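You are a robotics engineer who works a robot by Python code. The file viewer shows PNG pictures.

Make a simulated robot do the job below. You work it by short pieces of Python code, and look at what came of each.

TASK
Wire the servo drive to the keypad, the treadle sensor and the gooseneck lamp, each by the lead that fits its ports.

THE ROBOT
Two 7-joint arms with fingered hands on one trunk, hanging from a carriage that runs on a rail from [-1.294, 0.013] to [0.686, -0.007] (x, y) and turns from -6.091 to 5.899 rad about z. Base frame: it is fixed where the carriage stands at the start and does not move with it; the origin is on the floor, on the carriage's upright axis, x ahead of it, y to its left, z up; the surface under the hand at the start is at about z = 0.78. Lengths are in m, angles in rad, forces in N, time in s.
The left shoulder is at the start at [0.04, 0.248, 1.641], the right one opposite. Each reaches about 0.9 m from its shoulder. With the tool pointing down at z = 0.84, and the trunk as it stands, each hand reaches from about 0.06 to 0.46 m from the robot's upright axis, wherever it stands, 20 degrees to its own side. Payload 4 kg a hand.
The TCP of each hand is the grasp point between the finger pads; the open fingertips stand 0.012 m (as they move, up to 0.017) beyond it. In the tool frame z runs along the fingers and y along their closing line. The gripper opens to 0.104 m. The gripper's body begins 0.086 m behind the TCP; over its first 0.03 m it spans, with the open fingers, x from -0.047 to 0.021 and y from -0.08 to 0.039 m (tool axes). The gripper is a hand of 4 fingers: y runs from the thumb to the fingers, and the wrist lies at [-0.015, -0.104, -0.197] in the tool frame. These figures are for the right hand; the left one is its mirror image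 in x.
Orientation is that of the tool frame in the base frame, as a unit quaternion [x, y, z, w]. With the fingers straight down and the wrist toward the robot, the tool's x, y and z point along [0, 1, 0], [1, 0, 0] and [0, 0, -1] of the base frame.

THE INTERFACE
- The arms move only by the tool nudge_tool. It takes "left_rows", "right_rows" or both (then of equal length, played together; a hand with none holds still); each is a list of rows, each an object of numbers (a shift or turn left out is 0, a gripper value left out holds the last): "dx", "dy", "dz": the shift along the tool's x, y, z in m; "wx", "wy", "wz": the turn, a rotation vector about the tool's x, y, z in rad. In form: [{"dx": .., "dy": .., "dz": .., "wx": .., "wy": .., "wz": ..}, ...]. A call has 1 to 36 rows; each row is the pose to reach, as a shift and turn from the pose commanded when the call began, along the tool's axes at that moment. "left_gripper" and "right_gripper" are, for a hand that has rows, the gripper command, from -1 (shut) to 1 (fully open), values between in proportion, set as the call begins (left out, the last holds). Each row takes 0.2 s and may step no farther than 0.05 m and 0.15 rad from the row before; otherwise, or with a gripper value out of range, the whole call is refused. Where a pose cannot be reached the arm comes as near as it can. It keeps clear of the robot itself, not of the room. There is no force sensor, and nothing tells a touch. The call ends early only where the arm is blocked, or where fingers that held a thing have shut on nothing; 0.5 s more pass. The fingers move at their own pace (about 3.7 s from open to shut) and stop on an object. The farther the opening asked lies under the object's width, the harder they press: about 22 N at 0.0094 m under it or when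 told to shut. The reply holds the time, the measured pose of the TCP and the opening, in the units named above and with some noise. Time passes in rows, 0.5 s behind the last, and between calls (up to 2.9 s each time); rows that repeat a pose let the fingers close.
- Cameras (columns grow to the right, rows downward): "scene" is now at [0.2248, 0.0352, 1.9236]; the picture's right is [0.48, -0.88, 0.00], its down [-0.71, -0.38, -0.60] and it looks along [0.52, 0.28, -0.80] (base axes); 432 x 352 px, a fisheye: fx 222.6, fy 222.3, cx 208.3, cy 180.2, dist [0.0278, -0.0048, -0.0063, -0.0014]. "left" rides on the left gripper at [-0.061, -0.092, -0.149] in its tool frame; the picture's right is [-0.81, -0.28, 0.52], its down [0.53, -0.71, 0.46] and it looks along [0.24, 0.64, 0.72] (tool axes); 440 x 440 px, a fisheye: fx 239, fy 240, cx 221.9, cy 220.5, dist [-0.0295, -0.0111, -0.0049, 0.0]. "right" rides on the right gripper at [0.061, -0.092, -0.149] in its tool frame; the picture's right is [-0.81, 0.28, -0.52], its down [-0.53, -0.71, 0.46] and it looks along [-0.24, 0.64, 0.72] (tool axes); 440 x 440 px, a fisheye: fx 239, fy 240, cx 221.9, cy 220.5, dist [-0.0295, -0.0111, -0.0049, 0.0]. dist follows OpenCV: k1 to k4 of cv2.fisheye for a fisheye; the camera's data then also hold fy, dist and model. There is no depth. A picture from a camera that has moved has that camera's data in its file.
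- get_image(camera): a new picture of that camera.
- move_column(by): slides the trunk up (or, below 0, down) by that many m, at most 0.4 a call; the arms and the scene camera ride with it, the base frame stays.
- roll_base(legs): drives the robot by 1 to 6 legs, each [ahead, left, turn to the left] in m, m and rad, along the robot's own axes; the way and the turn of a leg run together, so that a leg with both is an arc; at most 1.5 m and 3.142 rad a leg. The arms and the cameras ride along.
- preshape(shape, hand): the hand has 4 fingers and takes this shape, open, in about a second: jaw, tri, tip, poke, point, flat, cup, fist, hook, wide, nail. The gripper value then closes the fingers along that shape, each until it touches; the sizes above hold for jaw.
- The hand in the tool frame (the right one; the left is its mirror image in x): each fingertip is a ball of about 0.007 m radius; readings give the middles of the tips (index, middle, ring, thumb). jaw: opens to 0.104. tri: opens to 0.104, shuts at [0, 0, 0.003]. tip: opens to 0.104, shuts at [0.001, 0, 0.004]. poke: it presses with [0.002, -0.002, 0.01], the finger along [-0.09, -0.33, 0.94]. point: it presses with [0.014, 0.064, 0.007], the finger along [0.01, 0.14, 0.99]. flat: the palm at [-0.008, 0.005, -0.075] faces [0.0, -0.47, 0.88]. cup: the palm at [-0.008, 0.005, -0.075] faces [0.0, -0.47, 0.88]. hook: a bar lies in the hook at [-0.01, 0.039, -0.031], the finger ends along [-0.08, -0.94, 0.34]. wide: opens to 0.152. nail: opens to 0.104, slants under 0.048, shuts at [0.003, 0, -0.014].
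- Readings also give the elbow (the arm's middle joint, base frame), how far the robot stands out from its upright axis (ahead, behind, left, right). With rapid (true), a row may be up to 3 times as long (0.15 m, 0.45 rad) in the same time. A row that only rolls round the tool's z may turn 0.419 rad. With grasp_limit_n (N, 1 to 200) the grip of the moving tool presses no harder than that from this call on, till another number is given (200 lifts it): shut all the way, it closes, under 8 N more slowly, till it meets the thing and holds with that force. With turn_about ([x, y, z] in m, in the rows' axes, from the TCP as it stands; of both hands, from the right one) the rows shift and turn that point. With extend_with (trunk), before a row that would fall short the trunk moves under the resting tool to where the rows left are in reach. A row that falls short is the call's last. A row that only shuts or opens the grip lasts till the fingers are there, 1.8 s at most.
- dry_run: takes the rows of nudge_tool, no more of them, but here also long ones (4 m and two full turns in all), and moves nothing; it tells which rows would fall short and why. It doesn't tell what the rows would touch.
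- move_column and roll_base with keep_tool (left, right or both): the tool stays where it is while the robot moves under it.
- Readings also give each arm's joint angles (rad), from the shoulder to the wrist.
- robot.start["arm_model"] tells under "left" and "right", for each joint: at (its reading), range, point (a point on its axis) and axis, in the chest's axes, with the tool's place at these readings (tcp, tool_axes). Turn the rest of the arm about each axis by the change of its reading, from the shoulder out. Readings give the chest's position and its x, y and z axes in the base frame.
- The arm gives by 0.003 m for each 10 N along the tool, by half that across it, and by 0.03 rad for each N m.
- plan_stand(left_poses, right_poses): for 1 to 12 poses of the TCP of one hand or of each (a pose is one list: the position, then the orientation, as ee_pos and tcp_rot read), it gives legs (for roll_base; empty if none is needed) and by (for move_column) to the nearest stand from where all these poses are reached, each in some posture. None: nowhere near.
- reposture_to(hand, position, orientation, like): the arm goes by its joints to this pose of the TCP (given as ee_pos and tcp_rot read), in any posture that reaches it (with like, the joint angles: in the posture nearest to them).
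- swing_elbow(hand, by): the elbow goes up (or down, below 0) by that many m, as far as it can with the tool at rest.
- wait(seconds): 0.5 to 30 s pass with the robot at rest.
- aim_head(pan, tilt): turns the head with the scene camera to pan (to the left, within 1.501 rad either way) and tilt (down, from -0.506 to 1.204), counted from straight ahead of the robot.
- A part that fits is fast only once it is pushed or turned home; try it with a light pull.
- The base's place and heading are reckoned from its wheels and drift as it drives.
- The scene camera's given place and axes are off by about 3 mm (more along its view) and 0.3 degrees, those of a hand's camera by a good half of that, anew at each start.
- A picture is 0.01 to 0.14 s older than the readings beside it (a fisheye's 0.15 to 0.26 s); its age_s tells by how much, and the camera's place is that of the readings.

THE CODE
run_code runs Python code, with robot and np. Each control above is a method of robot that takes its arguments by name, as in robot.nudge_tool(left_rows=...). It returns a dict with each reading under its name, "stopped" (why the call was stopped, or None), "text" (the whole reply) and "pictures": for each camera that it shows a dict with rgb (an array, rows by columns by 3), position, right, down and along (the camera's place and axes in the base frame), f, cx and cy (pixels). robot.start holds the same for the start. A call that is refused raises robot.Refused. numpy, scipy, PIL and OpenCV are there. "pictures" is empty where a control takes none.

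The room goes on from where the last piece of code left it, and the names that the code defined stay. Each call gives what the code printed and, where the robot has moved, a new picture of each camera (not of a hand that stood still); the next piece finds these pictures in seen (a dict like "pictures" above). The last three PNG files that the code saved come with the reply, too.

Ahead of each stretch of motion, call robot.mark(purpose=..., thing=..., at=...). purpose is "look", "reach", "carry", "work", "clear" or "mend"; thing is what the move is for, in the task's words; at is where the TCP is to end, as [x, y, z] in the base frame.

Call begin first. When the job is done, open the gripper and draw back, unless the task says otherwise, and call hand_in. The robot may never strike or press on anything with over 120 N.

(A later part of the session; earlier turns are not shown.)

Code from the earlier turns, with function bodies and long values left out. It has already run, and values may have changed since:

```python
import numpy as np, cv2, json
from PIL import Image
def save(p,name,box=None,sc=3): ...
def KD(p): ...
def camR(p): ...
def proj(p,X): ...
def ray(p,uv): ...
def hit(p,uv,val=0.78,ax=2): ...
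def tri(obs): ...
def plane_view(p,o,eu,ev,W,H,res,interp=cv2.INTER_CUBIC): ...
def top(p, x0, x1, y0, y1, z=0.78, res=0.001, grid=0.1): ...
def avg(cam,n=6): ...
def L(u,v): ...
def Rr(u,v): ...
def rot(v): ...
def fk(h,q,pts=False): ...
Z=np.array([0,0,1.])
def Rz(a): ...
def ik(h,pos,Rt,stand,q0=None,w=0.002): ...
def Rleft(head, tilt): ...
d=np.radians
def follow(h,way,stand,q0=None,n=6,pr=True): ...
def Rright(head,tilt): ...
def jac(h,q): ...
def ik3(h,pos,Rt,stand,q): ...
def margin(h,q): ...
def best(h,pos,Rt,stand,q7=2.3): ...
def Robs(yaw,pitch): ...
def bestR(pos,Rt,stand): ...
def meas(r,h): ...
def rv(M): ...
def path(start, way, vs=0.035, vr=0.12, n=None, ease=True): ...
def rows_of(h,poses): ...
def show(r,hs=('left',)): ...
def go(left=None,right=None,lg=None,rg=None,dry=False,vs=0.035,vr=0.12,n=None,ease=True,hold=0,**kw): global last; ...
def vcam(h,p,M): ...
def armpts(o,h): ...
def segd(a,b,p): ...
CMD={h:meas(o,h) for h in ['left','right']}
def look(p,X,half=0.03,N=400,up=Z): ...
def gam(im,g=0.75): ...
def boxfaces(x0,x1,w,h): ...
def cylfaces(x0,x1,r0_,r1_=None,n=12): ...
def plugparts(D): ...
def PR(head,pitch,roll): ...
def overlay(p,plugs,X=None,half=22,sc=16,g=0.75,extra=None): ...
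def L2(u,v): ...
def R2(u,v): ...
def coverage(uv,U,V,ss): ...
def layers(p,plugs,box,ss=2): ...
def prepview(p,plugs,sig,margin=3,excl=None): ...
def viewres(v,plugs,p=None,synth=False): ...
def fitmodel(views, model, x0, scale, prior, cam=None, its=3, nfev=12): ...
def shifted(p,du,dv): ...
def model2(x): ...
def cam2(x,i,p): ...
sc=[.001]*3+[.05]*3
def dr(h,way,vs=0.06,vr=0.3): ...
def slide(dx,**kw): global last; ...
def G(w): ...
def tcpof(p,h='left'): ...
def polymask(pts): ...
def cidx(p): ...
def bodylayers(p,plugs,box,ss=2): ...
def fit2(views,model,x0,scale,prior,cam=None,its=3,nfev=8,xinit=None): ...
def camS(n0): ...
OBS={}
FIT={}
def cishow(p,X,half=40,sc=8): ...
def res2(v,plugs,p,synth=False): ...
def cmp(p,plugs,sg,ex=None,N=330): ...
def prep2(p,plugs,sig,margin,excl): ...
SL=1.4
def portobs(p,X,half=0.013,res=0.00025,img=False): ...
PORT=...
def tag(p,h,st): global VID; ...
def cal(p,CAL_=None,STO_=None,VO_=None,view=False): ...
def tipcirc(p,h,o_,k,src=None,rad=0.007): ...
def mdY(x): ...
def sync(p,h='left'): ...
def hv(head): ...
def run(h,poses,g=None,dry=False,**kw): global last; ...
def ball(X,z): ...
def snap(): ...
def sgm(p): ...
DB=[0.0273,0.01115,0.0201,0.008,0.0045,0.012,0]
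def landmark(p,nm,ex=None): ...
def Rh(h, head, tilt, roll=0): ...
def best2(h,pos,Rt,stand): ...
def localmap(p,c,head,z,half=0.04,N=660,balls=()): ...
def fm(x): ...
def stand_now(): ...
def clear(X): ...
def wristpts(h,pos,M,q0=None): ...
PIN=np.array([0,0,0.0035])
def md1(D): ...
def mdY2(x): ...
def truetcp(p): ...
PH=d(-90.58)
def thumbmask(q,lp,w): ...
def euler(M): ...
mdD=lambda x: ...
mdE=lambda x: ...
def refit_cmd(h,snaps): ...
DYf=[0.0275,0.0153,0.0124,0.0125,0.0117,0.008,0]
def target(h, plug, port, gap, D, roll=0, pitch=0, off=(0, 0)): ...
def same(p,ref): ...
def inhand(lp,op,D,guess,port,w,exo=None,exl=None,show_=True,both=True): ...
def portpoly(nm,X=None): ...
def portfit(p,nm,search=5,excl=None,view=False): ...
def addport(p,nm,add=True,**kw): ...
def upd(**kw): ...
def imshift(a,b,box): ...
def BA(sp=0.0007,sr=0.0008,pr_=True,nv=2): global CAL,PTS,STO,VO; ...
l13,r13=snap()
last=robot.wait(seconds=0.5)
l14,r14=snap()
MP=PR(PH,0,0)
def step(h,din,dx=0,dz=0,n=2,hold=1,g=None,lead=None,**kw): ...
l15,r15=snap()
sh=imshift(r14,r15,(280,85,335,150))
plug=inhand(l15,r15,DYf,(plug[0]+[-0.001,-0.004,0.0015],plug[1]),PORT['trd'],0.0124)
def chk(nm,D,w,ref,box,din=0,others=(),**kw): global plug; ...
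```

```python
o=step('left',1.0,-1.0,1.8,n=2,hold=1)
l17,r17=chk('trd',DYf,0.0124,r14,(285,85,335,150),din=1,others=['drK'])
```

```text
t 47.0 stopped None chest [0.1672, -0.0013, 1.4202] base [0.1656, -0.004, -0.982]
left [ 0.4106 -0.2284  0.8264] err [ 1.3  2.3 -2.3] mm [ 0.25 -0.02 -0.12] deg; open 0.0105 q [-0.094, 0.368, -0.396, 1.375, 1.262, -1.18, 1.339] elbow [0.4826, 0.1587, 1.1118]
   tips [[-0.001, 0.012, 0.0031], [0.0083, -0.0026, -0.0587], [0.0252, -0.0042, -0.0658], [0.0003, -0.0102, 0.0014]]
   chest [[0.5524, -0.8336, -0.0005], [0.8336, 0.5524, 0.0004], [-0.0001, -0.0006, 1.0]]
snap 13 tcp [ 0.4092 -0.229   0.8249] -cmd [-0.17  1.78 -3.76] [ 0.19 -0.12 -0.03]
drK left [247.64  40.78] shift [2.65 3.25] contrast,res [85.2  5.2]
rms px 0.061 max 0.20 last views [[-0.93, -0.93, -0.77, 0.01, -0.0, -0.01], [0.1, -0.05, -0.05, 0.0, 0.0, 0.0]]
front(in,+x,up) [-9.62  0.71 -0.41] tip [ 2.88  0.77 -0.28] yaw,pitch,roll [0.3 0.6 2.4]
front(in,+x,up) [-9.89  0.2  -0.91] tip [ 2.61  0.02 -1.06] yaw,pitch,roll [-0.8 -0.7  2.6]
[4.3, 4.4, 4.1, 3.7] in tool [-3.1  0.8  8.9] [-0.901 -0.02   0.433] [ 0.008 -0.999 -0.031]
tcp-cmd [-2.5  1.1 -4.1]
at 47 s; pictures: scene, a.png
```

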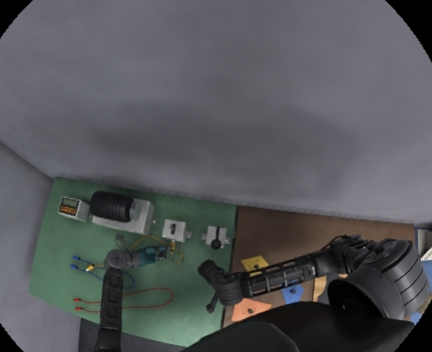

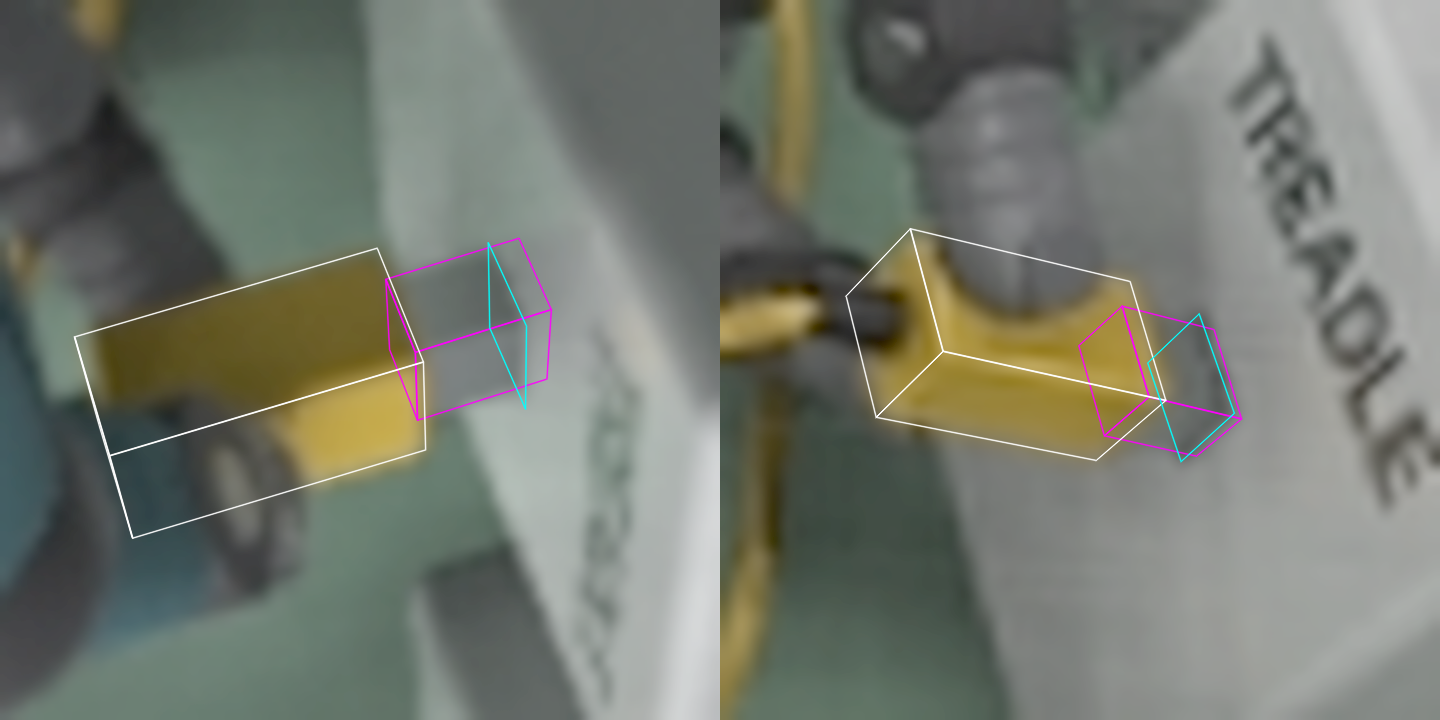

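```python
o=step('left',7.0,-0.4,0.7,n=4,hold=1,lead=1)
l18,r18=chk('trd',DYf,0.0124,r14,(285,85,335,150),din=5,others=['drK'])
```

```text
t 48.1 stopped None chest [0.1651, -0.002, 1.4197] base [0.1656, -0.004, -0.982]
left [ 0.412  -0.2343  0.826 ] err [ 3.1  3.4 -3.4] mm [ 0.43 -0.03 -0.18] deg; open 0.0105 q [-0.079, 0.361, -0.401, 1.361, 1.257, -1.183, 1.342] elbow [0.4859, 0.1552, 1.1105]
   tips [[-0.001, 0.012, 0.0031], [0.0083, -0.0026, -0.0587], [0.0252, -0.0042, -0.0658], [0.0003, -0.0097, 0.0022]]
   chest [[0.5525, -0.8335, -0.0009], [0.8335, 0.5525, 0.0008], [-0.0002, -0.0012, 1.0]]
snap 14 tcp [ 0.4103 -0.2336  0.8252] -cmd [ 1.39  4.17 -4.2 ] [ 0.35 -0.06 -0.07]
drK left [238.5   41.03] shift [ 3.29 -0.31] contrast,res [83.6  4.1]
rms px 0.060 max 0.20 last views [[-1.13, 0.06, 0.16, -0.0, -0.01, -0.01], [0.17, 0.51, 0.19, -0.01, 0.0, 0.0]]
front(in,+x,up) [-5.91  0.86 -0.31] tip [ 6.59  0.95 -0.33] yaw,pitch,roll [ 0.4 -0.1  1.7]
front(in,+x,up) [-6.4   0.28 -1.09] tip [ 6.09  0.23 -1.62] yaw,pitch,roll [-0.2 -2.4  2.4]
[4.2, 4.9, 4.5, 4.1] in tool [-2.7  0.7  8.5] [-0.904 -0.002  0.428] [-0.012 -1.    -0.029]
tcp-cmd [-5.3  1.3 -4.6]
at 48 s; pictures: scene, left, a.png
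```

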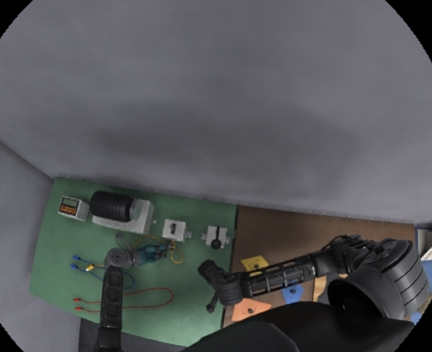

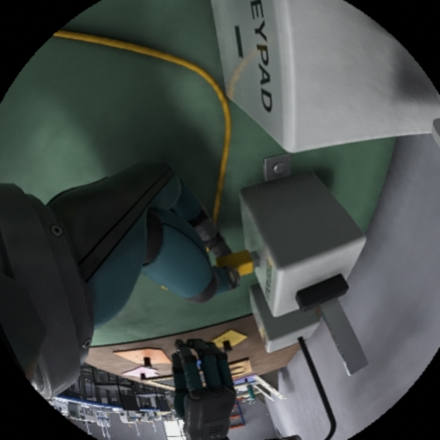

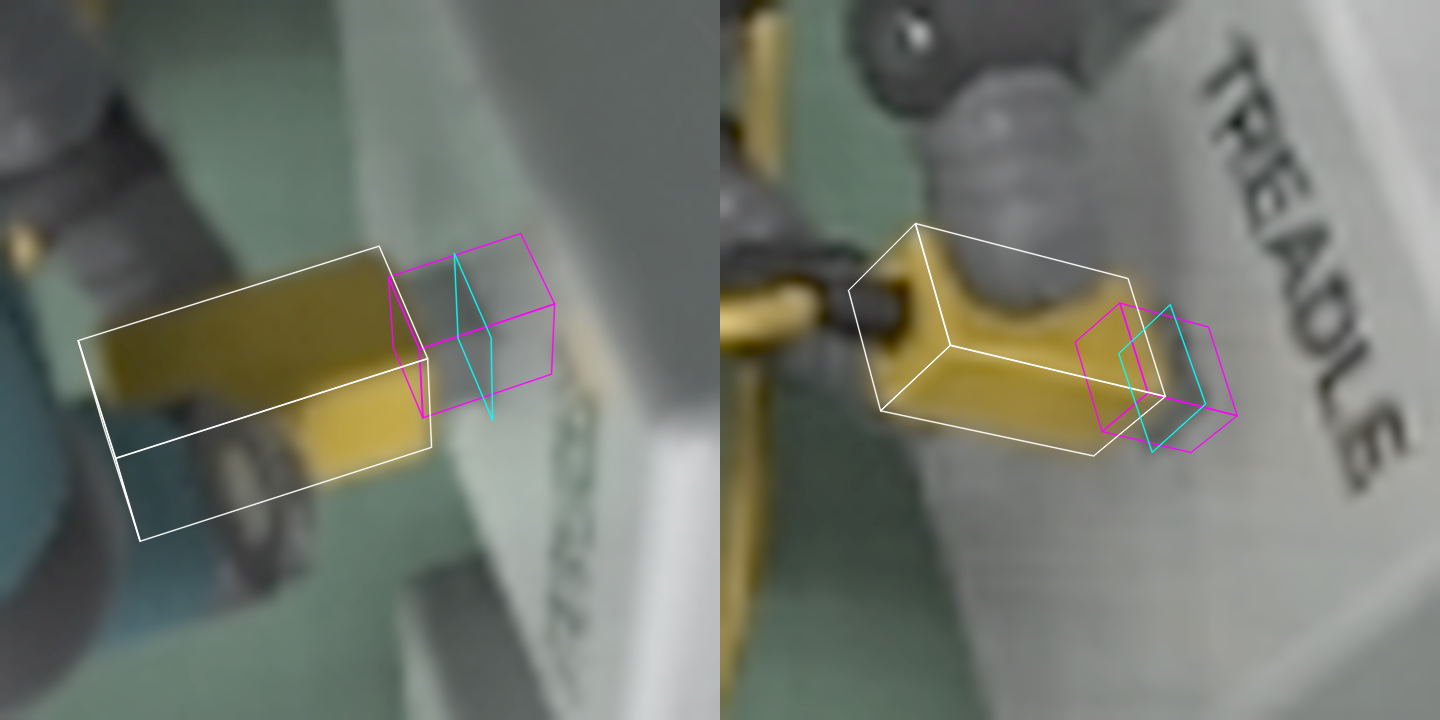

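```python
o=step('left',7.0,-0.6,1.0,n=4,hold=1,lead=2)
l19,r19=chk('trd',DYf,0.0124,r14,(285,85,335,150),din=5,others=['drK'])
```

```text
t 49.2 stopped None chest [0.1657, -0.0007, 1.4198] base [0.1656, -0.004, -0.982]
left [ 0.4126 -0.2355  0.826 ] err [ 4.4  9.2 -4.4] mm [ 0.77  0.04 -0.42] deg; open 0.0105 q [-0.065, 0.354, -0.405, 1.351, 1.253, -1.192, 1.349] elbow [0.4834, 0.1511, 1.1121]
   tips [[-0.001, 0.012, 0.0031], [0.0083, -0.0026, -0.0587], [0.0252, -0.0042, -0.0658], [0.0023, -0.0099, 0.0018]]
   chest [[0.5526, -0.8335, -0.0018], [0.8335, 0.5526, 0.0017], [-0.0004, -0.0025, 1.0]]
snap 15 tcp [ 0.4124 -0.2342  0.8246] -cmd [ 4.23 10.55 -5.76] [ 0.8  -0.11 -0.39]
drK left [232.59  44.26] shift [-0.99 -1.54] contrast,res [83.2  4.9]
rms px 0.060 max 0.20 last views [[0.36, 0.46, 0.4, -0.0, 0.0, 0.0], [0.13, -0.29, -0.17, 0.01, 0.0, -0.0]]
front(in,+x,up) [-5.29  1.24 -0.32] tip [ 7.21  0.91 -0.06] yaw,pitch,roll [-1.5  1.2  1.2]
front(in,+x,up) [-5.53  0.95 -0.79] tip [ 6.95  0.32 -0.74] yaw,pitch,roll [-2.9  0.2  2.1]
[4.1, 5.2, 4.7, 4.4] in tool [-1.6  1.   8.4] [-0.889 -0.046  0.455] [ 0.023 -0.998 -0.055]
tcp-cmd [-10.3   3.5  -5.6]
at 49 s; pictures: scene, left, a.png
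```

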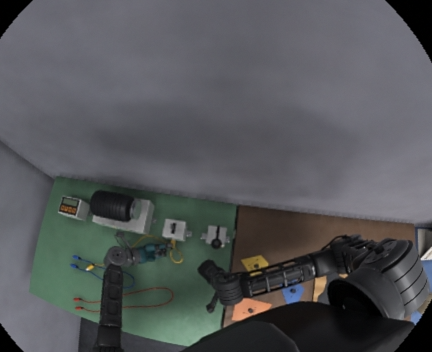

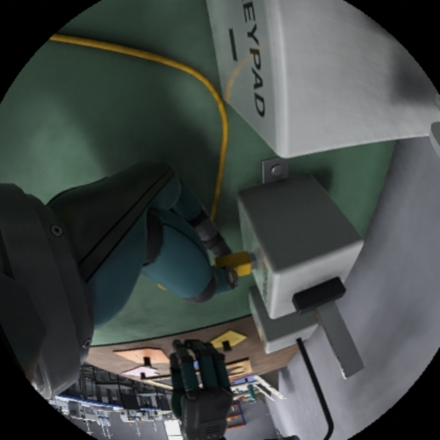

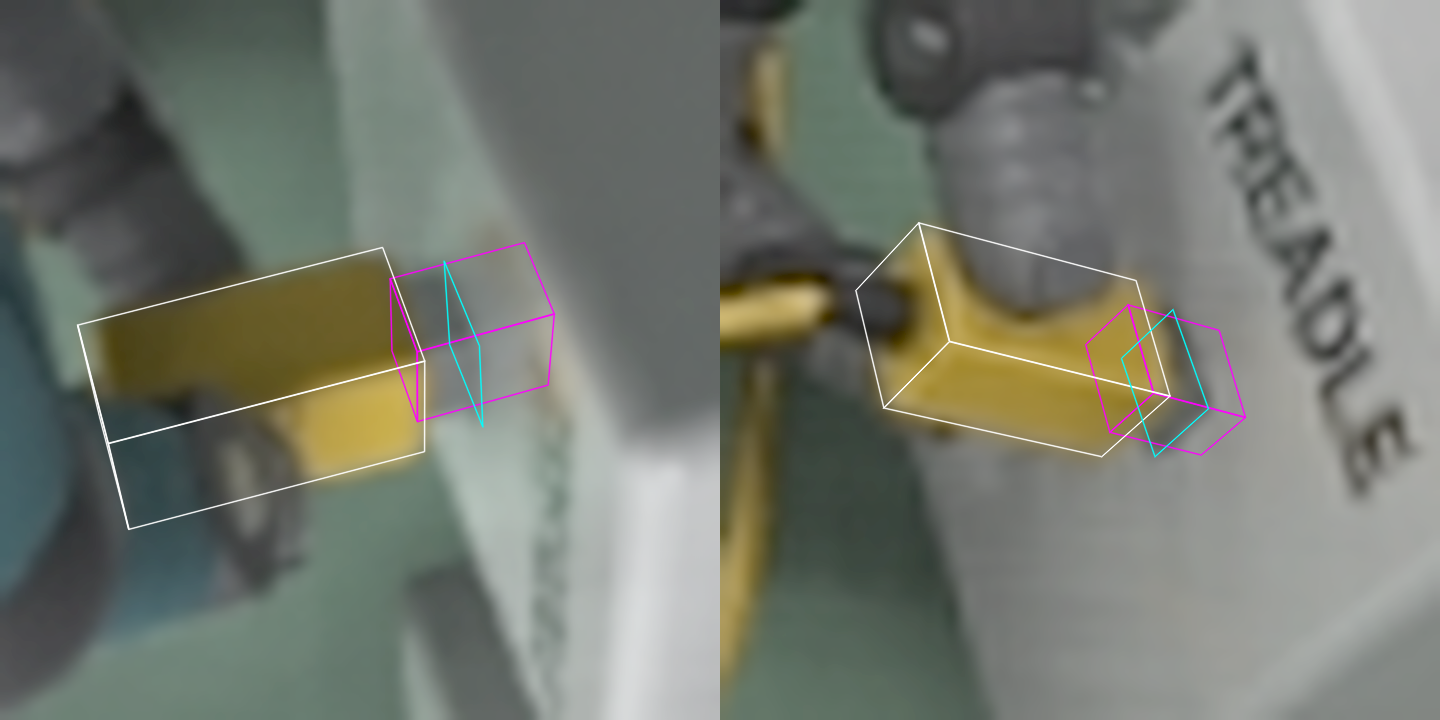

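```python
def rel(h,lst,**kw):
    p0,M0=CMD[h];o_=run(h,[(p0+MP@np.array(a,float)/1000,M0) for a in lst],**kw);print('   chest',o_['chest axes']);return o_
o=rel('left',[(0,-1.5,0),(0,-3,0),(0,-3,-1.5),(0,-3,1.5),(0,-2.7,0.3),(0,-2.7,0.3)])
l20,r20=chk('trd',DYf,0.0124,r14,(285,85,335,150),din=1,others=['drK'])
```

```text
t 50.5 stopped None chest [0.167, 0.0008, 1.4188] base [0.1656, -0.004, -0.982]
left [ 0.4097 -0.2377  0.8278] err [ 4.2  7.  -2.9] mm [ 0.63 -0.17  0.  ] deg; open 0.0106 q [-0.07, 0.353, -0.407, 1.361, 1.246, -1.183, 1.36] elbow [0.4825, 0.1516, 1.1105]
   tips [[-0.0012, 0.0123, 0.0031], [0.0083, -0.0026, -0.0587], [0.0252, -0.0042, -0.0658], [0.0004, -0.0095, 0.0028]]
   chest [[0.5524, -0.8336, -0.001], [0.8336, 0.5524, 0.0012], [-0.0005, -0.0015, 1.0]]
snap 16 tcp [ 0.4093 -0.2381  0.8272] -cmd [ 3.75  6.62 -3.44] [ 0.69 -0.21  0.09]
drK left [225.07  40.2 ] shift [0.56 0.03] contrast,res [85.6  5.8]
rms px 0.059 max 0.20 last views [[-0.19, -0.01, -0.01, 0.0, -0.0, -0.0], [-0.58, -0.51, -0.09, 0.01, -0.01, -0.01]]
front(in,+x,up) [ 0.1  -0.19  0.97] tip [12.59  0.3   1.03] yaw,pitch,roll [2.3 0.3 2. ]
front(in,+x,up) [-0.16 -0.77  1.84] tip [12.28 -1.27  3.  ] yaw,pitch,roll [-2.3  5.3  0.3]
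[5.1, 5.4, 4.8, 4.2] in tool [-3.4  2.   9.1] [-0.902 -0.078  0.425] [ 0.049 -0.996 -0.079]
tcp-cmd [-6.8  3.7 -3.5]
at 51 s; pictures: scene, left, a.png
```

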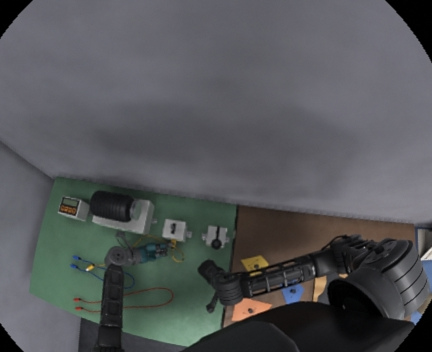

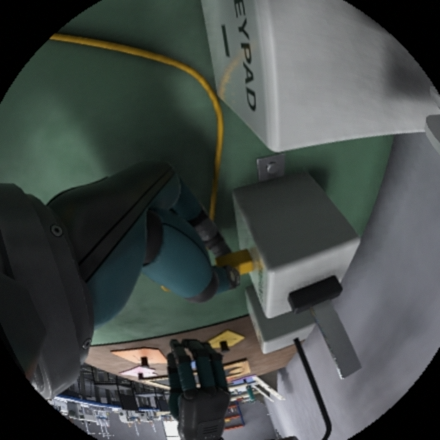

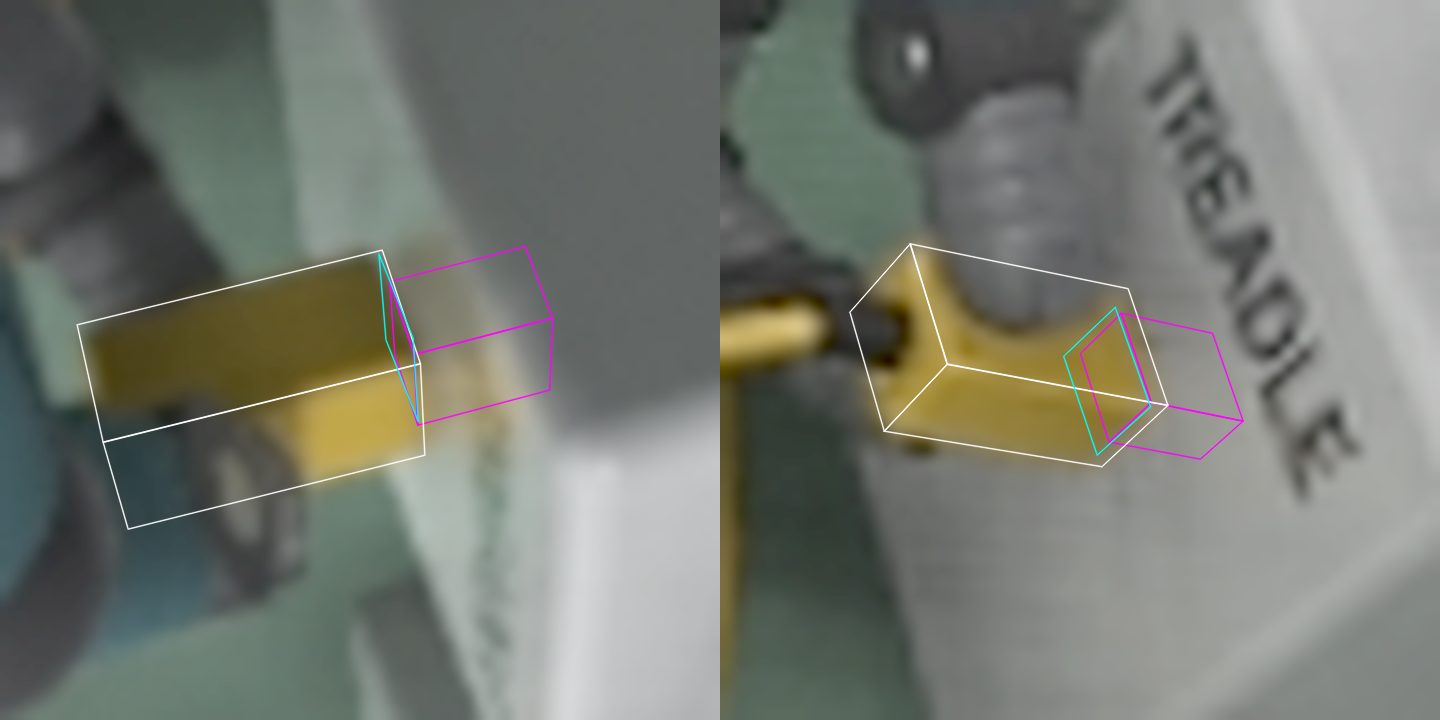

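```python
o=rel('left',[(-3.5,1.8,-1.5),(-7,3.6,-3),(-10.5,4.5,-4.5),(-10.5,4.5,-4.5)])
l21,r21=chk('trd',DYf,0.0124,r14,(285,85,335,150),din=0,others=['drK'])
```

```text
t 51.8 stopped None chest [0.1651, -0.0015, 1.4191] base [0.1656, -0.004, -0.982]
left [ 0.4099 -0.2361  0.8263] err [-0.2 -1.9  0.1] mm [-0.05 -0.03  0.05] deg; open 0.0107 q [-0.08, 0.36, -0.4, 1.361, 1.26, -1.18, 1.337] elbow [0.4823, 0.157, 1.1119]
   tips [[-0.0014, 0.0121, 0.0039], [0.0083, -0.0026, -0.0587], [0.0252, -0.0042, -0.0658], [-0.0022, -0.0107, 0.0022]]
   chest [[0.5524, -0.8336, 0.0], [0.8336, 0.5524, -0.0005], [0.0004, 0.0002, 1.0]]
snap 17 tcp [ 0.4108 -0.2358  0.8247] -cmd [ 0.64 -1.56 -1.47] [-0.13 -0.1   0.07]
drK left [231.63  40.78] shift [-0.09 -1.87] contrast,res [83.7  4.8]
rms px 0.059 max 0.20 last views [[0.05, 0.56, 0.54, -0.01, 0.0, 0.0], [-0.72, -0.43, -0.03, 0.01, -0.01, -0.01]]
front(in,+x,up) [ 0.48  0.2  -0.46] tip [12.98  0.13 -0.59] yaw,pitch,roll [-0.3 -0.6  1.7]
front(in,+x,up) [ 0.01  0.25 -0.06] tip [12.5  -0.1   0.33] yaw,pitch,roll [-1.6  1.8  1.4]
[5.9, 5.2, 4.6, 4.0] in tool [-5.7  0.8  9.8] [-0.895 -0.027  0.444] [ 0.006 -0.999 -0.049]
tcp-cmd [ 1.5 -0.1 -1.4]
at 52 s; pictures: scene, left, a.png
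```

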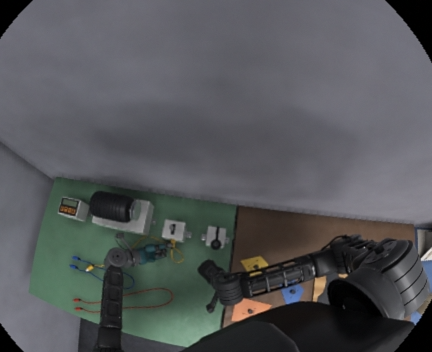

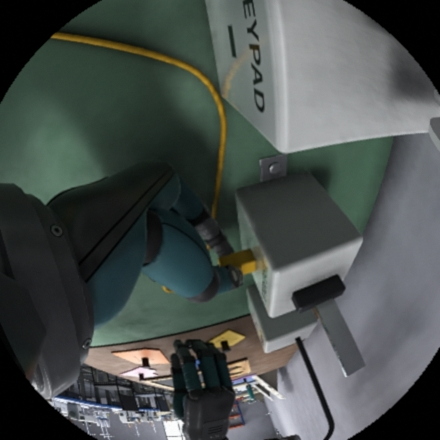

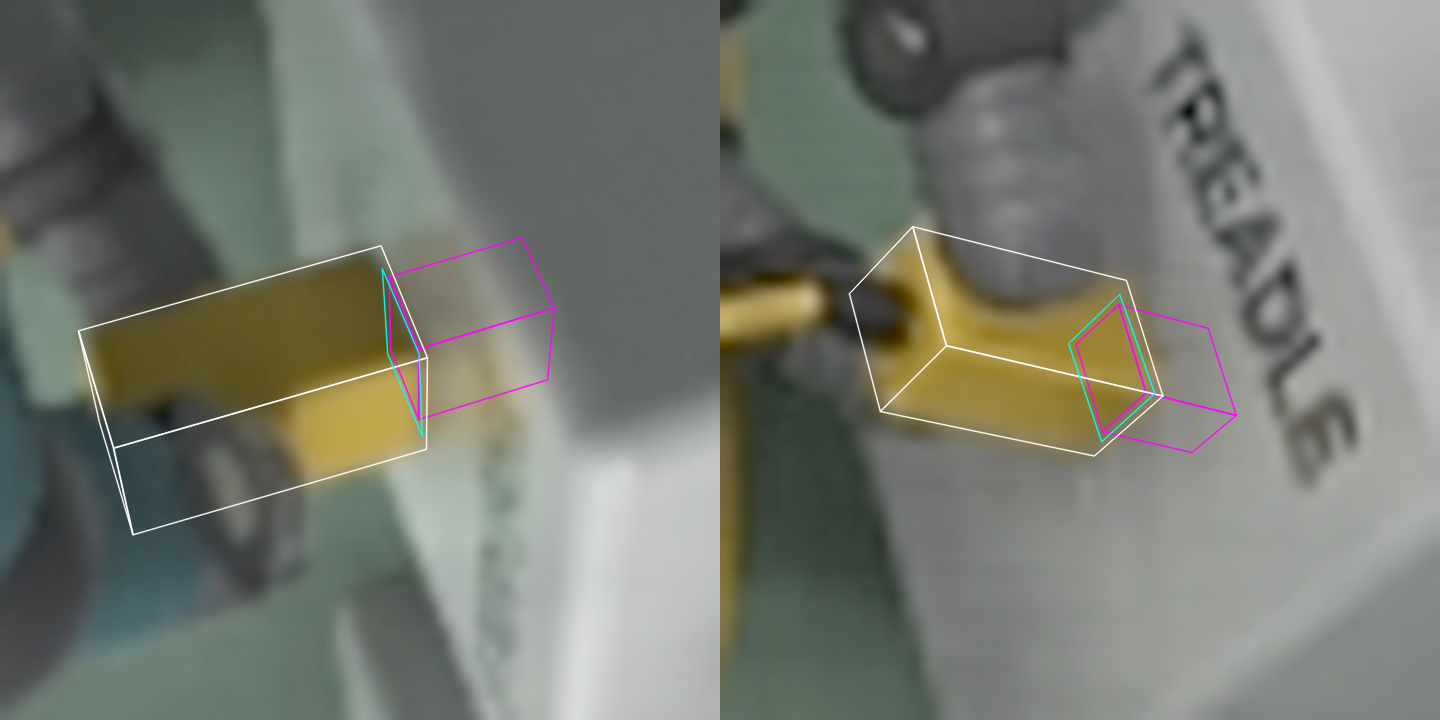

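```python
robot.mark(purpose="clear",thing="yellow lead's plug at the treadle sensor",at=[0.445,-0.215,0.845])
o=rel('left',[(3,-0.5,1.0),(3,-0.5,1.5),(3,-0.5,1.5)],g=G(0.021))
p0,M0=CMD['left']
s2=avg('scene');Image.fromarray(top(s2,0.3,1.0,-0.35,0.2,z=0.785)).save('b.png')
```

```text
t 53.0 stopped None chest [0.1654, -0.0013, 1.4191] base [0.1656, -0.004, -0.982]
left [ 0.4118 -0.2367  0.8264] err [ 2.2  0.5 -1.3] mm [ 0.06 -0.    0.17] deg; open 0.0224 q [-0.075, 0.358, -0.4, 1.356, 1.26, -1.182, 1.339] elbow [0.4834, 0.1534, 1.1147]
   tips [[-0.0003, 0.017, 0.004], [0.0093, -0.003, -0.0516], [0.025, -0.0063, -0.0584], [-0.0007, -0.0186, 0.0026]]
   chest [[0.5524, -0.8336, 0.0], [0.8336, 0.5524, 0.0], [0.0, 0.0, 1.0]]
at 53 s; pictures: scene, left, b.png
```

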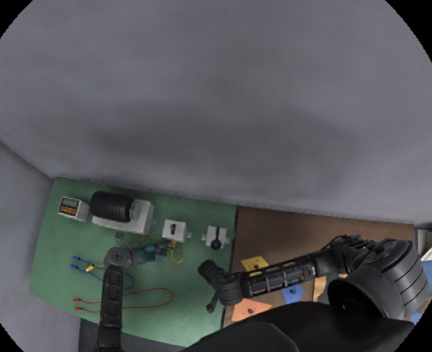

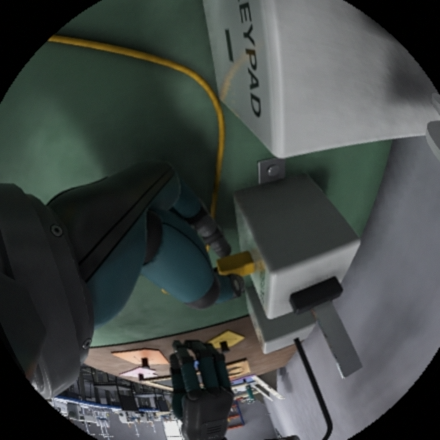

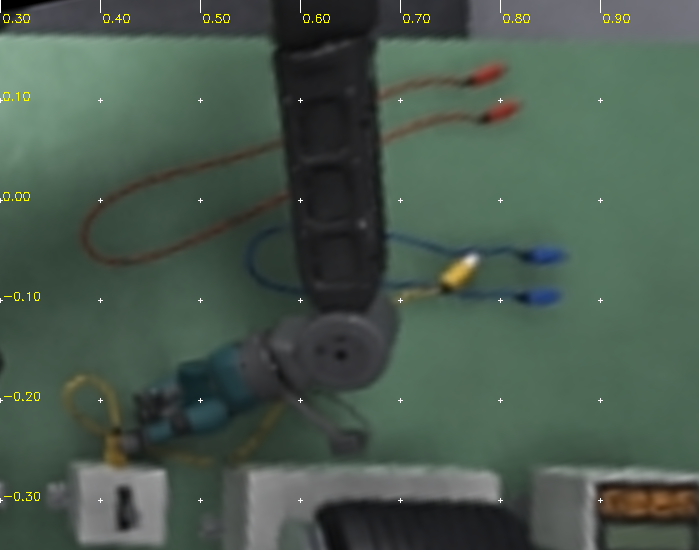

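```python
o=go(left=[(p0+[0.022,0.006,0.0015],M0),(p0+[0.045,0.03,0.02],M0)],vs=0.018)
robot.mark(purpose="reach",thing="yellow lead's second plug",at=[0.745,-0.078,0.79])
LW=[([0.56,-0.13,0.875],Rh('left',d(-60),d(24),d(50))),([0.715,-0.078,0.832],Rh('left',d(15),d(20),d(0)))]
o=go(left=LW,lg=G(0.03),vs=0.035,vr=0.12,hold=1)
l22,r22=snap()
Image.fromarray(gam(np.hstack([look(l22,[0.747,-0.075,0.79],0.04,700),look(r22,PORT['trd']+[0,0.02,0],0.04,700)]),0.6)).save('a.png')
```

```text
t 54.3 stopped None chest [0.1654, -0.0014, 1.4191] base [0.1656, -0.004, -0.982]
left [ 0.4551 -0.2086  0.8488] err [ 0.5 -1.4  1.1] mm [ 0.06 -0.    0.17] deg; open 0.0231 q [-0.117, 0.452, -0.326, 1.429, 1.33, -1.246, 1.321] elbow [0.5033, 0.1825, 1.1216]
   tips [[-0.0003, 0.017, 0.004], [0.0083, -0.0046, -0.048], [0.0251, -0.0068, -0.0559], [0.0008, -0.0187, 0.0028]]
["left joints allow a turn about the tool's z of: [2.094, -1.396]"]
t 59.6 stopped None chest [0.166, -0.0013, 1.4208] base [0.1656, -0.004, -0.982]
left [ 0.7153 -0.0775  0.8296] err [ 0.3  0.5 -2.4] mm [ 0.05  0.27 -0.28] deg; open 0.0313 q [0.091, 0.15, -0.026, 1.299, -0.351, -1.909, 2.875] elbow [0.4693, 0.0785, 1.1037]
   tips [[-0.0002, 0.0216, 0.0046], [0.0088, -0.0041, -0.0469], [0.0251, -0.0068, -0.0559], [0.0006, -0.0228, 0.0025]]
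["left joints allow a turn about the tool's z of: [3.665, -0.698]"]
snap 18 tcp [ 0.7157 -0.0775  0.8298] -cmd [ 0.67  0.46 -2.17] [-0.03  0.3  -0.24]
at 60 s; pictures: scene, left, a.png
```

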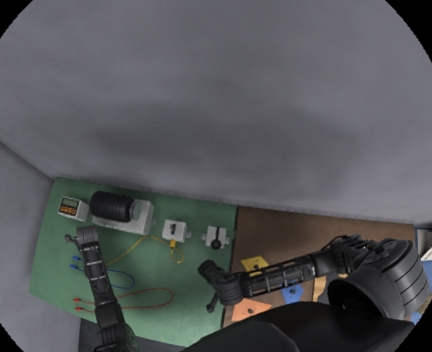

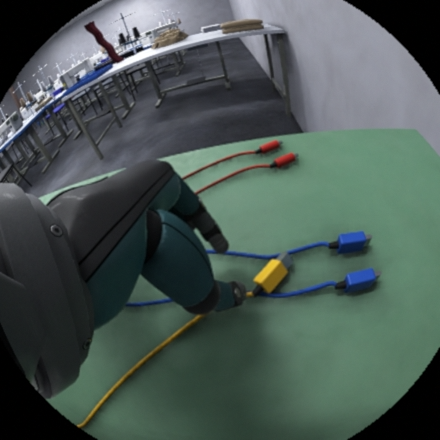

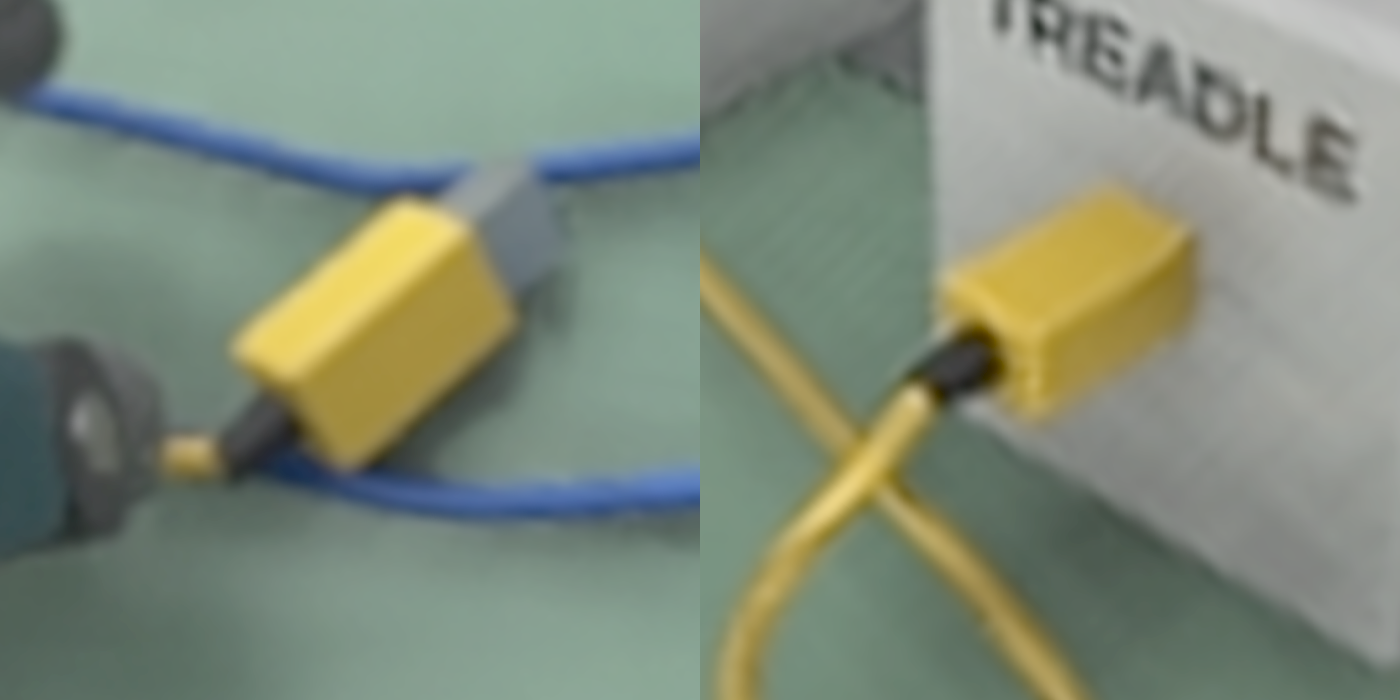

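```python
for nm in ('red1','red2'): landmark(l22,nm)
upd(pr_=False)
q=cal(l22,view=True)
x0=[0.749,-0.074,0.789,d(48),0,d(55)]
xa,sd,e=fit2([(q,SL,None)],md1(DYf),x0,sc,[.005,.005,.001,.3,.3,.3]);print(e,xa[:3],np.degrees(xa[3:]))
xc,sd,e=fitmodel([(q,(0.9,1.4),None)],md1(DYf),xa,sc,[.005,.005,.001,.3,.3,.3]);print(e,xc[:3],np.degrees(xc[3:]))
for nm in ('blue1','blue2'):
    x,sd,e=fit2([(q,SL,None)],md1(DB),np.r_[PTS[nm],FIT[nm][3:6]],sc,[.005,.005,.0003,.3,.1,.2]);print(nm,e,x[:3],np.degrees(x[3:]))
print(PTS['red1'],PTS['blue2'])
Image.fromarray(np.hstack([overlay(q,md1(DYf)(x),half=35,sc=9) for x in (xa,xc)])).save('a.png')
```

```text
red1 shift [0.36 0.98] [1.4]
red2 shift [0.38 1.  ] [1.2]
rms px 0.059 max 0.20 last views [[-0.72, -0.43, -0.03, 0.01, -0.01, -0.01], [-0.41, -1.0, -0.22, 0.03, -0.01, -0.01]]
[5.0] [ 0.7492 -0.0719  0.7884] [42.3594  1.6186 55.152 ]
[3.5] [ 0.7493 -0.0719  0.7888] [42.4811  0.6718 56.7178]
blue1 [2.7] [ 0.8351 -0.052   0.7885] [-4.2017  2.206   1.5109]
blue2 [2.7] [ 0.8307 -0.0933  0.7886] [-2.0484  3.9299  0.252 ]
[0.7795 0.1288 0.7852] [ 0.833  -0.0925  0.7885]
at 60 s; pictures: a.png
```

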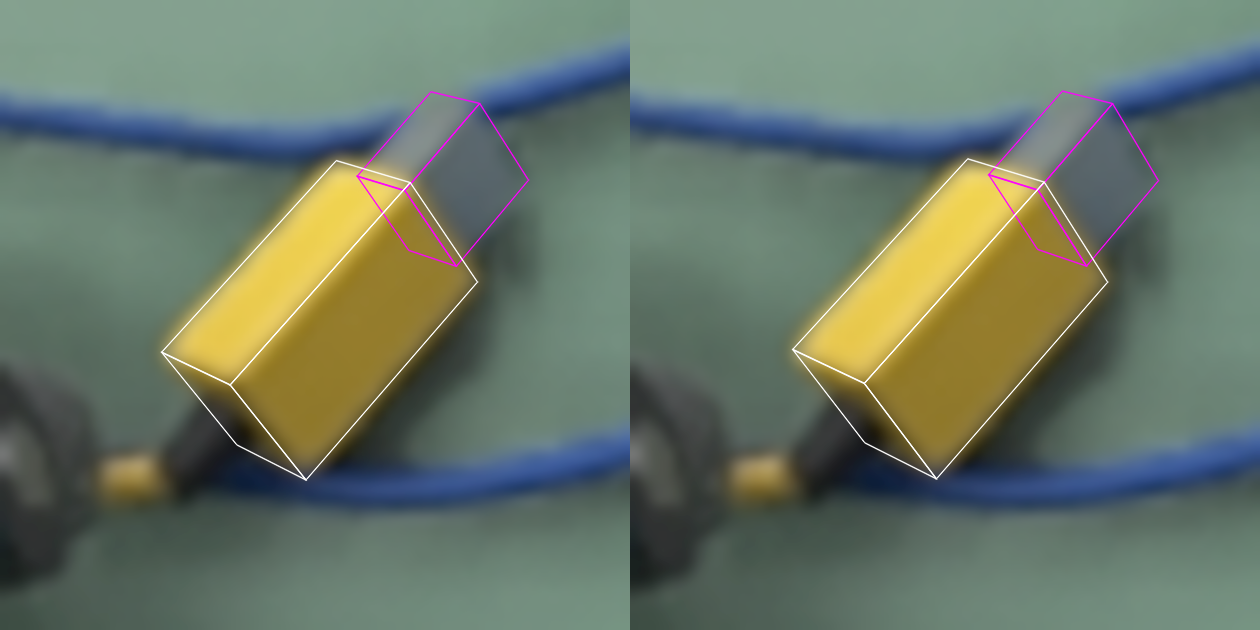

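```python
refit_cmd('left',[l14,l15,l22])
ZT=0.779
B_=np.array([0.7492,-0.0719,ZT]);a,lt=hv(d(42.4));M=Rh('left',d(20),d(20),0)
th_t=np.array([0.0004,-0.0226,0.0028])
def ball(al,la,z): return (B_+(a*al+lt*la+Z*z)/1000-M@th_t,M)
hov=B_+lt*0.013-hv(d(25))[0]*0.014+Z*0.034
poses=path(CMD['left'],[ball(-8,-19,30),ball(-8,-18.5,15)],n=5)+[ball(-8,-17,14),ball(-8,-12,14),ball(-8,-7,12.5),ball(-7.5,-3,11),ball(-7,1.0,11),ball(-7,1.0,13),ball(-7,-1,24)]
poses+=path(poses[-1],[(hov,M)],n=2);poses+=[poses[-1]]
robot.mark(purpose="work",thing="yellow lead's second plug (lay it flat)",at=[float(v) for v in ball(-7,1,11)[0]])
if run('left',poses,dry=True): o=run('left',poses)
l23,r23=snap()
Image.fromarray(gam(look(l23,[0.745,-0.068,0.785],0.04,700),0.6)).save('a.png')
```

```text
cmd frame [-0.074   0.0913  0.0194] resid [[0.4, -0.2, 0.2], [-0.4, -0.4, -0.2], [-0.0, 0.6, 0.0]]
15 every row is in reach
t 62.8 stopped None chest [0.1659, -0.0012, 1.4208] base [0.1656, -0.004, -0.982]
left [ 0.7273 -0.0692  0.813 ] err [-0.4 -1.  -0. ] mm [0.02 0.24 0.24] deg; open 0.0294 q [0.145, 0.14, 0.037, 1.173, -0.353, -1.866, 2.922] elbow [0.4742, 0.0662, 1.1058]
   tips [[-0.0003, 0.0232, 0.0048], [0.0085, -0.0044, -0.0473], [0.0251, -0.0068, -0.0559], [0.0006, -0.0228, 0.0025]]
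snap 19 tcp [ 0.7269 -0.0677  0.8126] -cmd [-0.84  0.55 -0.35] [0.01 0.31 0.12]
at 63 s; pictures: scene, left, a.png
```

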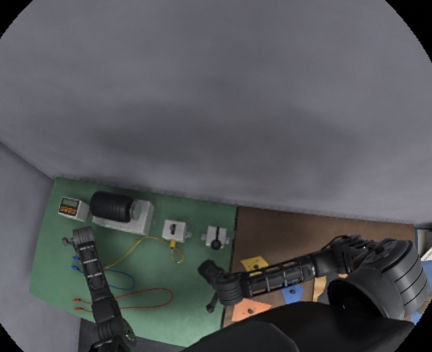

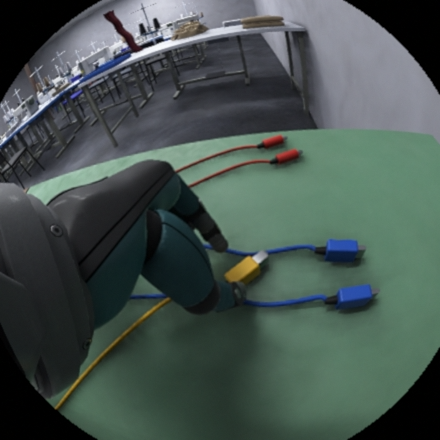

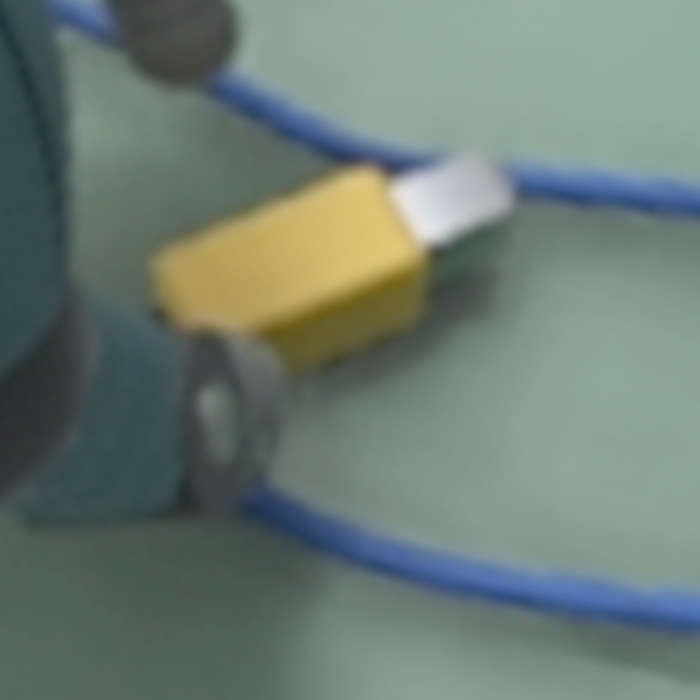

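```python
for nm in ('red1','red2'): landmark(l23,nm)
upd(pr_=False)
q=cal(l23,view=True);ex=polymask([(200,268),(216,278),(236,280),(245,284),(248,293),(247,304),(240,310),(200,318)]);xs=[]
for ro in (10,85):
    x0=[0.741,-0.062,0.7865,d(35),0,d(ro)]
    xa,sd,e=fit2([(q,SL,ex)],md1(DYf),x0,sc,[.005,.005,.0005,.3,.1,.3]);print(e,xa[:3],np.degrees(xa[3:]))
    xc,sd,e=fitmodel([(q,(0.9,1.4),ex)],md1(DYf),xa,sc,[.005,.005,.0005,.3,.1,.3]);print(e,xc[:3],np.degrees(xc[3:]));xs.append(xc)
Image.fromarray(np.hstack([overlay(q,md1(DYf)(x),half=35,sc=9) for x in xs])).save('a.png')
Image.fromarray(localmap(q,xs[1][:3],xs[1][3],0.781,balls=[(-0.004,-0.016),(-0.004,0.016)])).save('b.png')
```

```text
red1 shift [-1.95  0.05] [1.2]
red2 shift [-2.    0.07] [1.4]
rms px 0.059 max 0.21 last views [[-0.63, -0.99, -0.16, 0.03, -0.01, -0.01], [1.94, -0.04, -0.46, 0.0, 0.05, 0.01]]
[6.9] [ 0.7392 -0.0631  0.7858] [38.7872  2.0904 -7.8607]
[5.3] [ 0.739  -0.0628  0.7849] [ 42.6111  -2.9151 -13.3112]
[7.3] [ 0.7386 -0.0635  0.7869] [38.5724  0.202  91.3451]
[5.1] [ 0.7382 -0.0635  0.787 ] [41.7052 -6.2553 94.3024]
at 63 s; pictures: a.png, b.png
```

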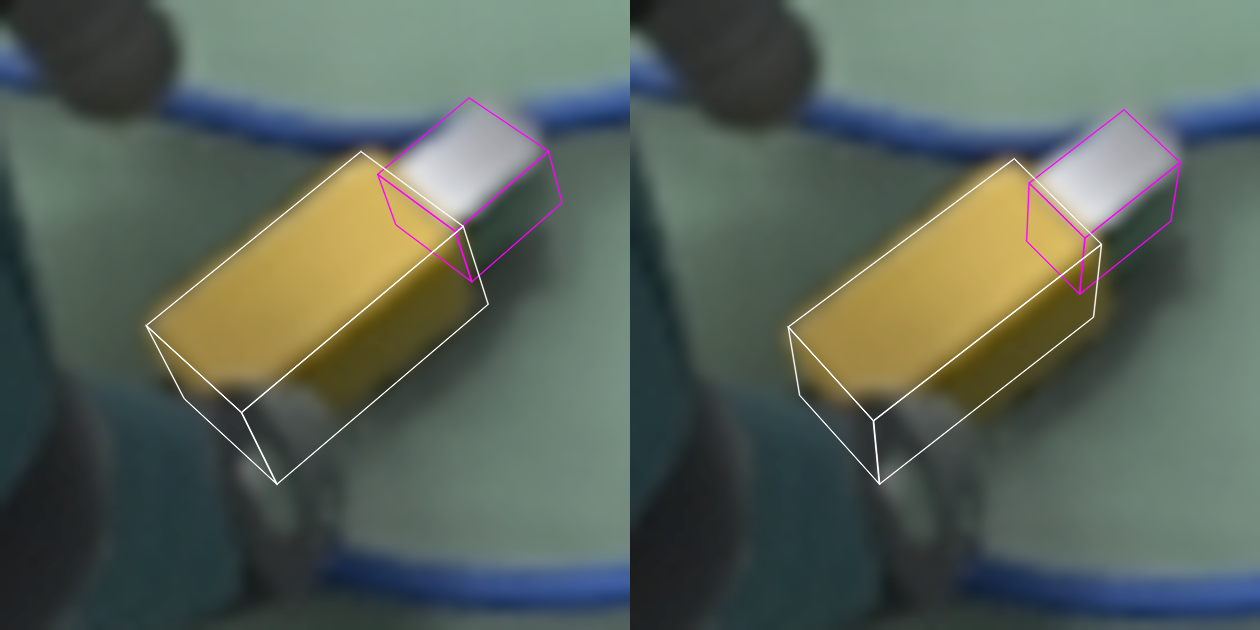

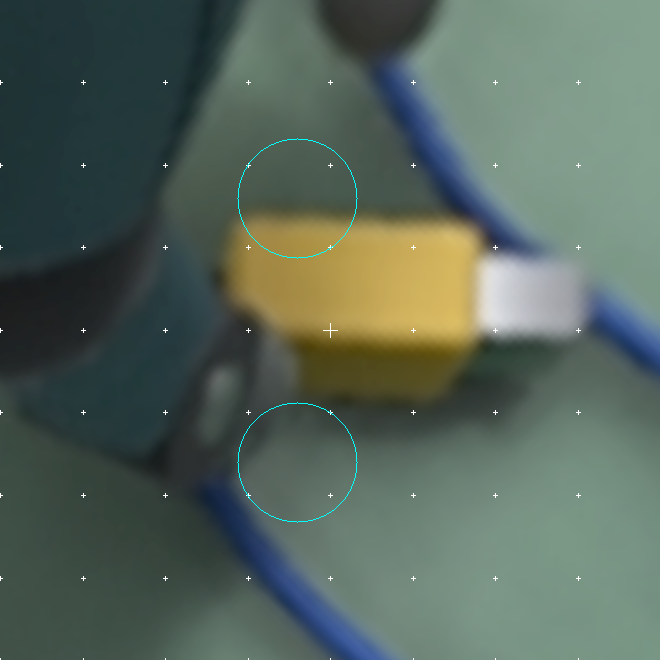

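```python
B_=np.array([0.7385,-0.0635,ZT+0.0076])
for hd,tt,ph in ((40,25,-4),(40,25,0),(40,20,-3),(44,25,-3),(48,25,-3)):
    a,lt=hv(d(hd));M=Rh('left',d(hd),d(tt),d(ph));g0=B_-a*0.005+Z*0.001-M@PIN
    print(hd,tt,ph);dr('left',[(g0+Z*0.02,M),(g0,M)],vr=0.1)
    q_,W=wristpts('left',g0,M);print(np.round(q_,2),clear(W),W[1].mean(0))
```

```text
40 25 -4
4 rows: left hand would fall short: row 4 (row 4: joint 7 at its end (1 is at the shoulder); short by 0.005 m and 0.017 rad; another posture of the arm reaches the last pose; with extend_with the robot looks for a place from which the rows are in reach)
[ 0.67 -0.22  1.3   0.76 -1.53 -1.51  2.95] motor 0.028 boxes 0.053 lamp 0.422 [ 0.7314 -0.2113  0.9628]
40 25 0
4 rows: every row is in reach
[ 0.65 -0.26  1.29  0.84 -1.5  -1.46  2.95] motor 0.032 boxes 0.058 lamp 0.416 [ 0.7251 -0.2062  0.9662]
40 20 -3
4 rows: every row is in reach
[ 0.54 -0.12  0.91  0.74 -1.1  -1.66  2.95] motor 0.041 boxes 0.058 lamp 0.434 [ 0.7436 -0.206   0.9658]
44 25 -3
5 rows: left hand would fall short: row 5 (row 5: joint 7 at its end (1 is at the shoulder); short by 0.01 m and 0.035 rad; another posture of the arm reaches the last pose; with extend_with the robot looks for a place from which the rows are in reach)
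[ 0.7  -0.23  1.38  0.8  -1.55 -1.49  2.95] motor 0.041 boxes 0.061 lamp 0.429 [ 0.7389 -0.2046  0.969 ]
48 25 -3
6 rows: left hand would fall short: row 6 (row 6: joint 7 at its end (1 is at the shoulder); short by 0.018 m and 0.052 rad; another posture of the arm reaches the last pose; with extend_with the robot looks for a place from which the rows are in reach)
[ 0.73 -0.22  1.44  0.82 -1.56 -1.49  2.95] motor 0.055 boxes 0.070 lamp 0.438 [ 0.7475 -0.1984  0.9742]
at 63 s; pictures: scene
```

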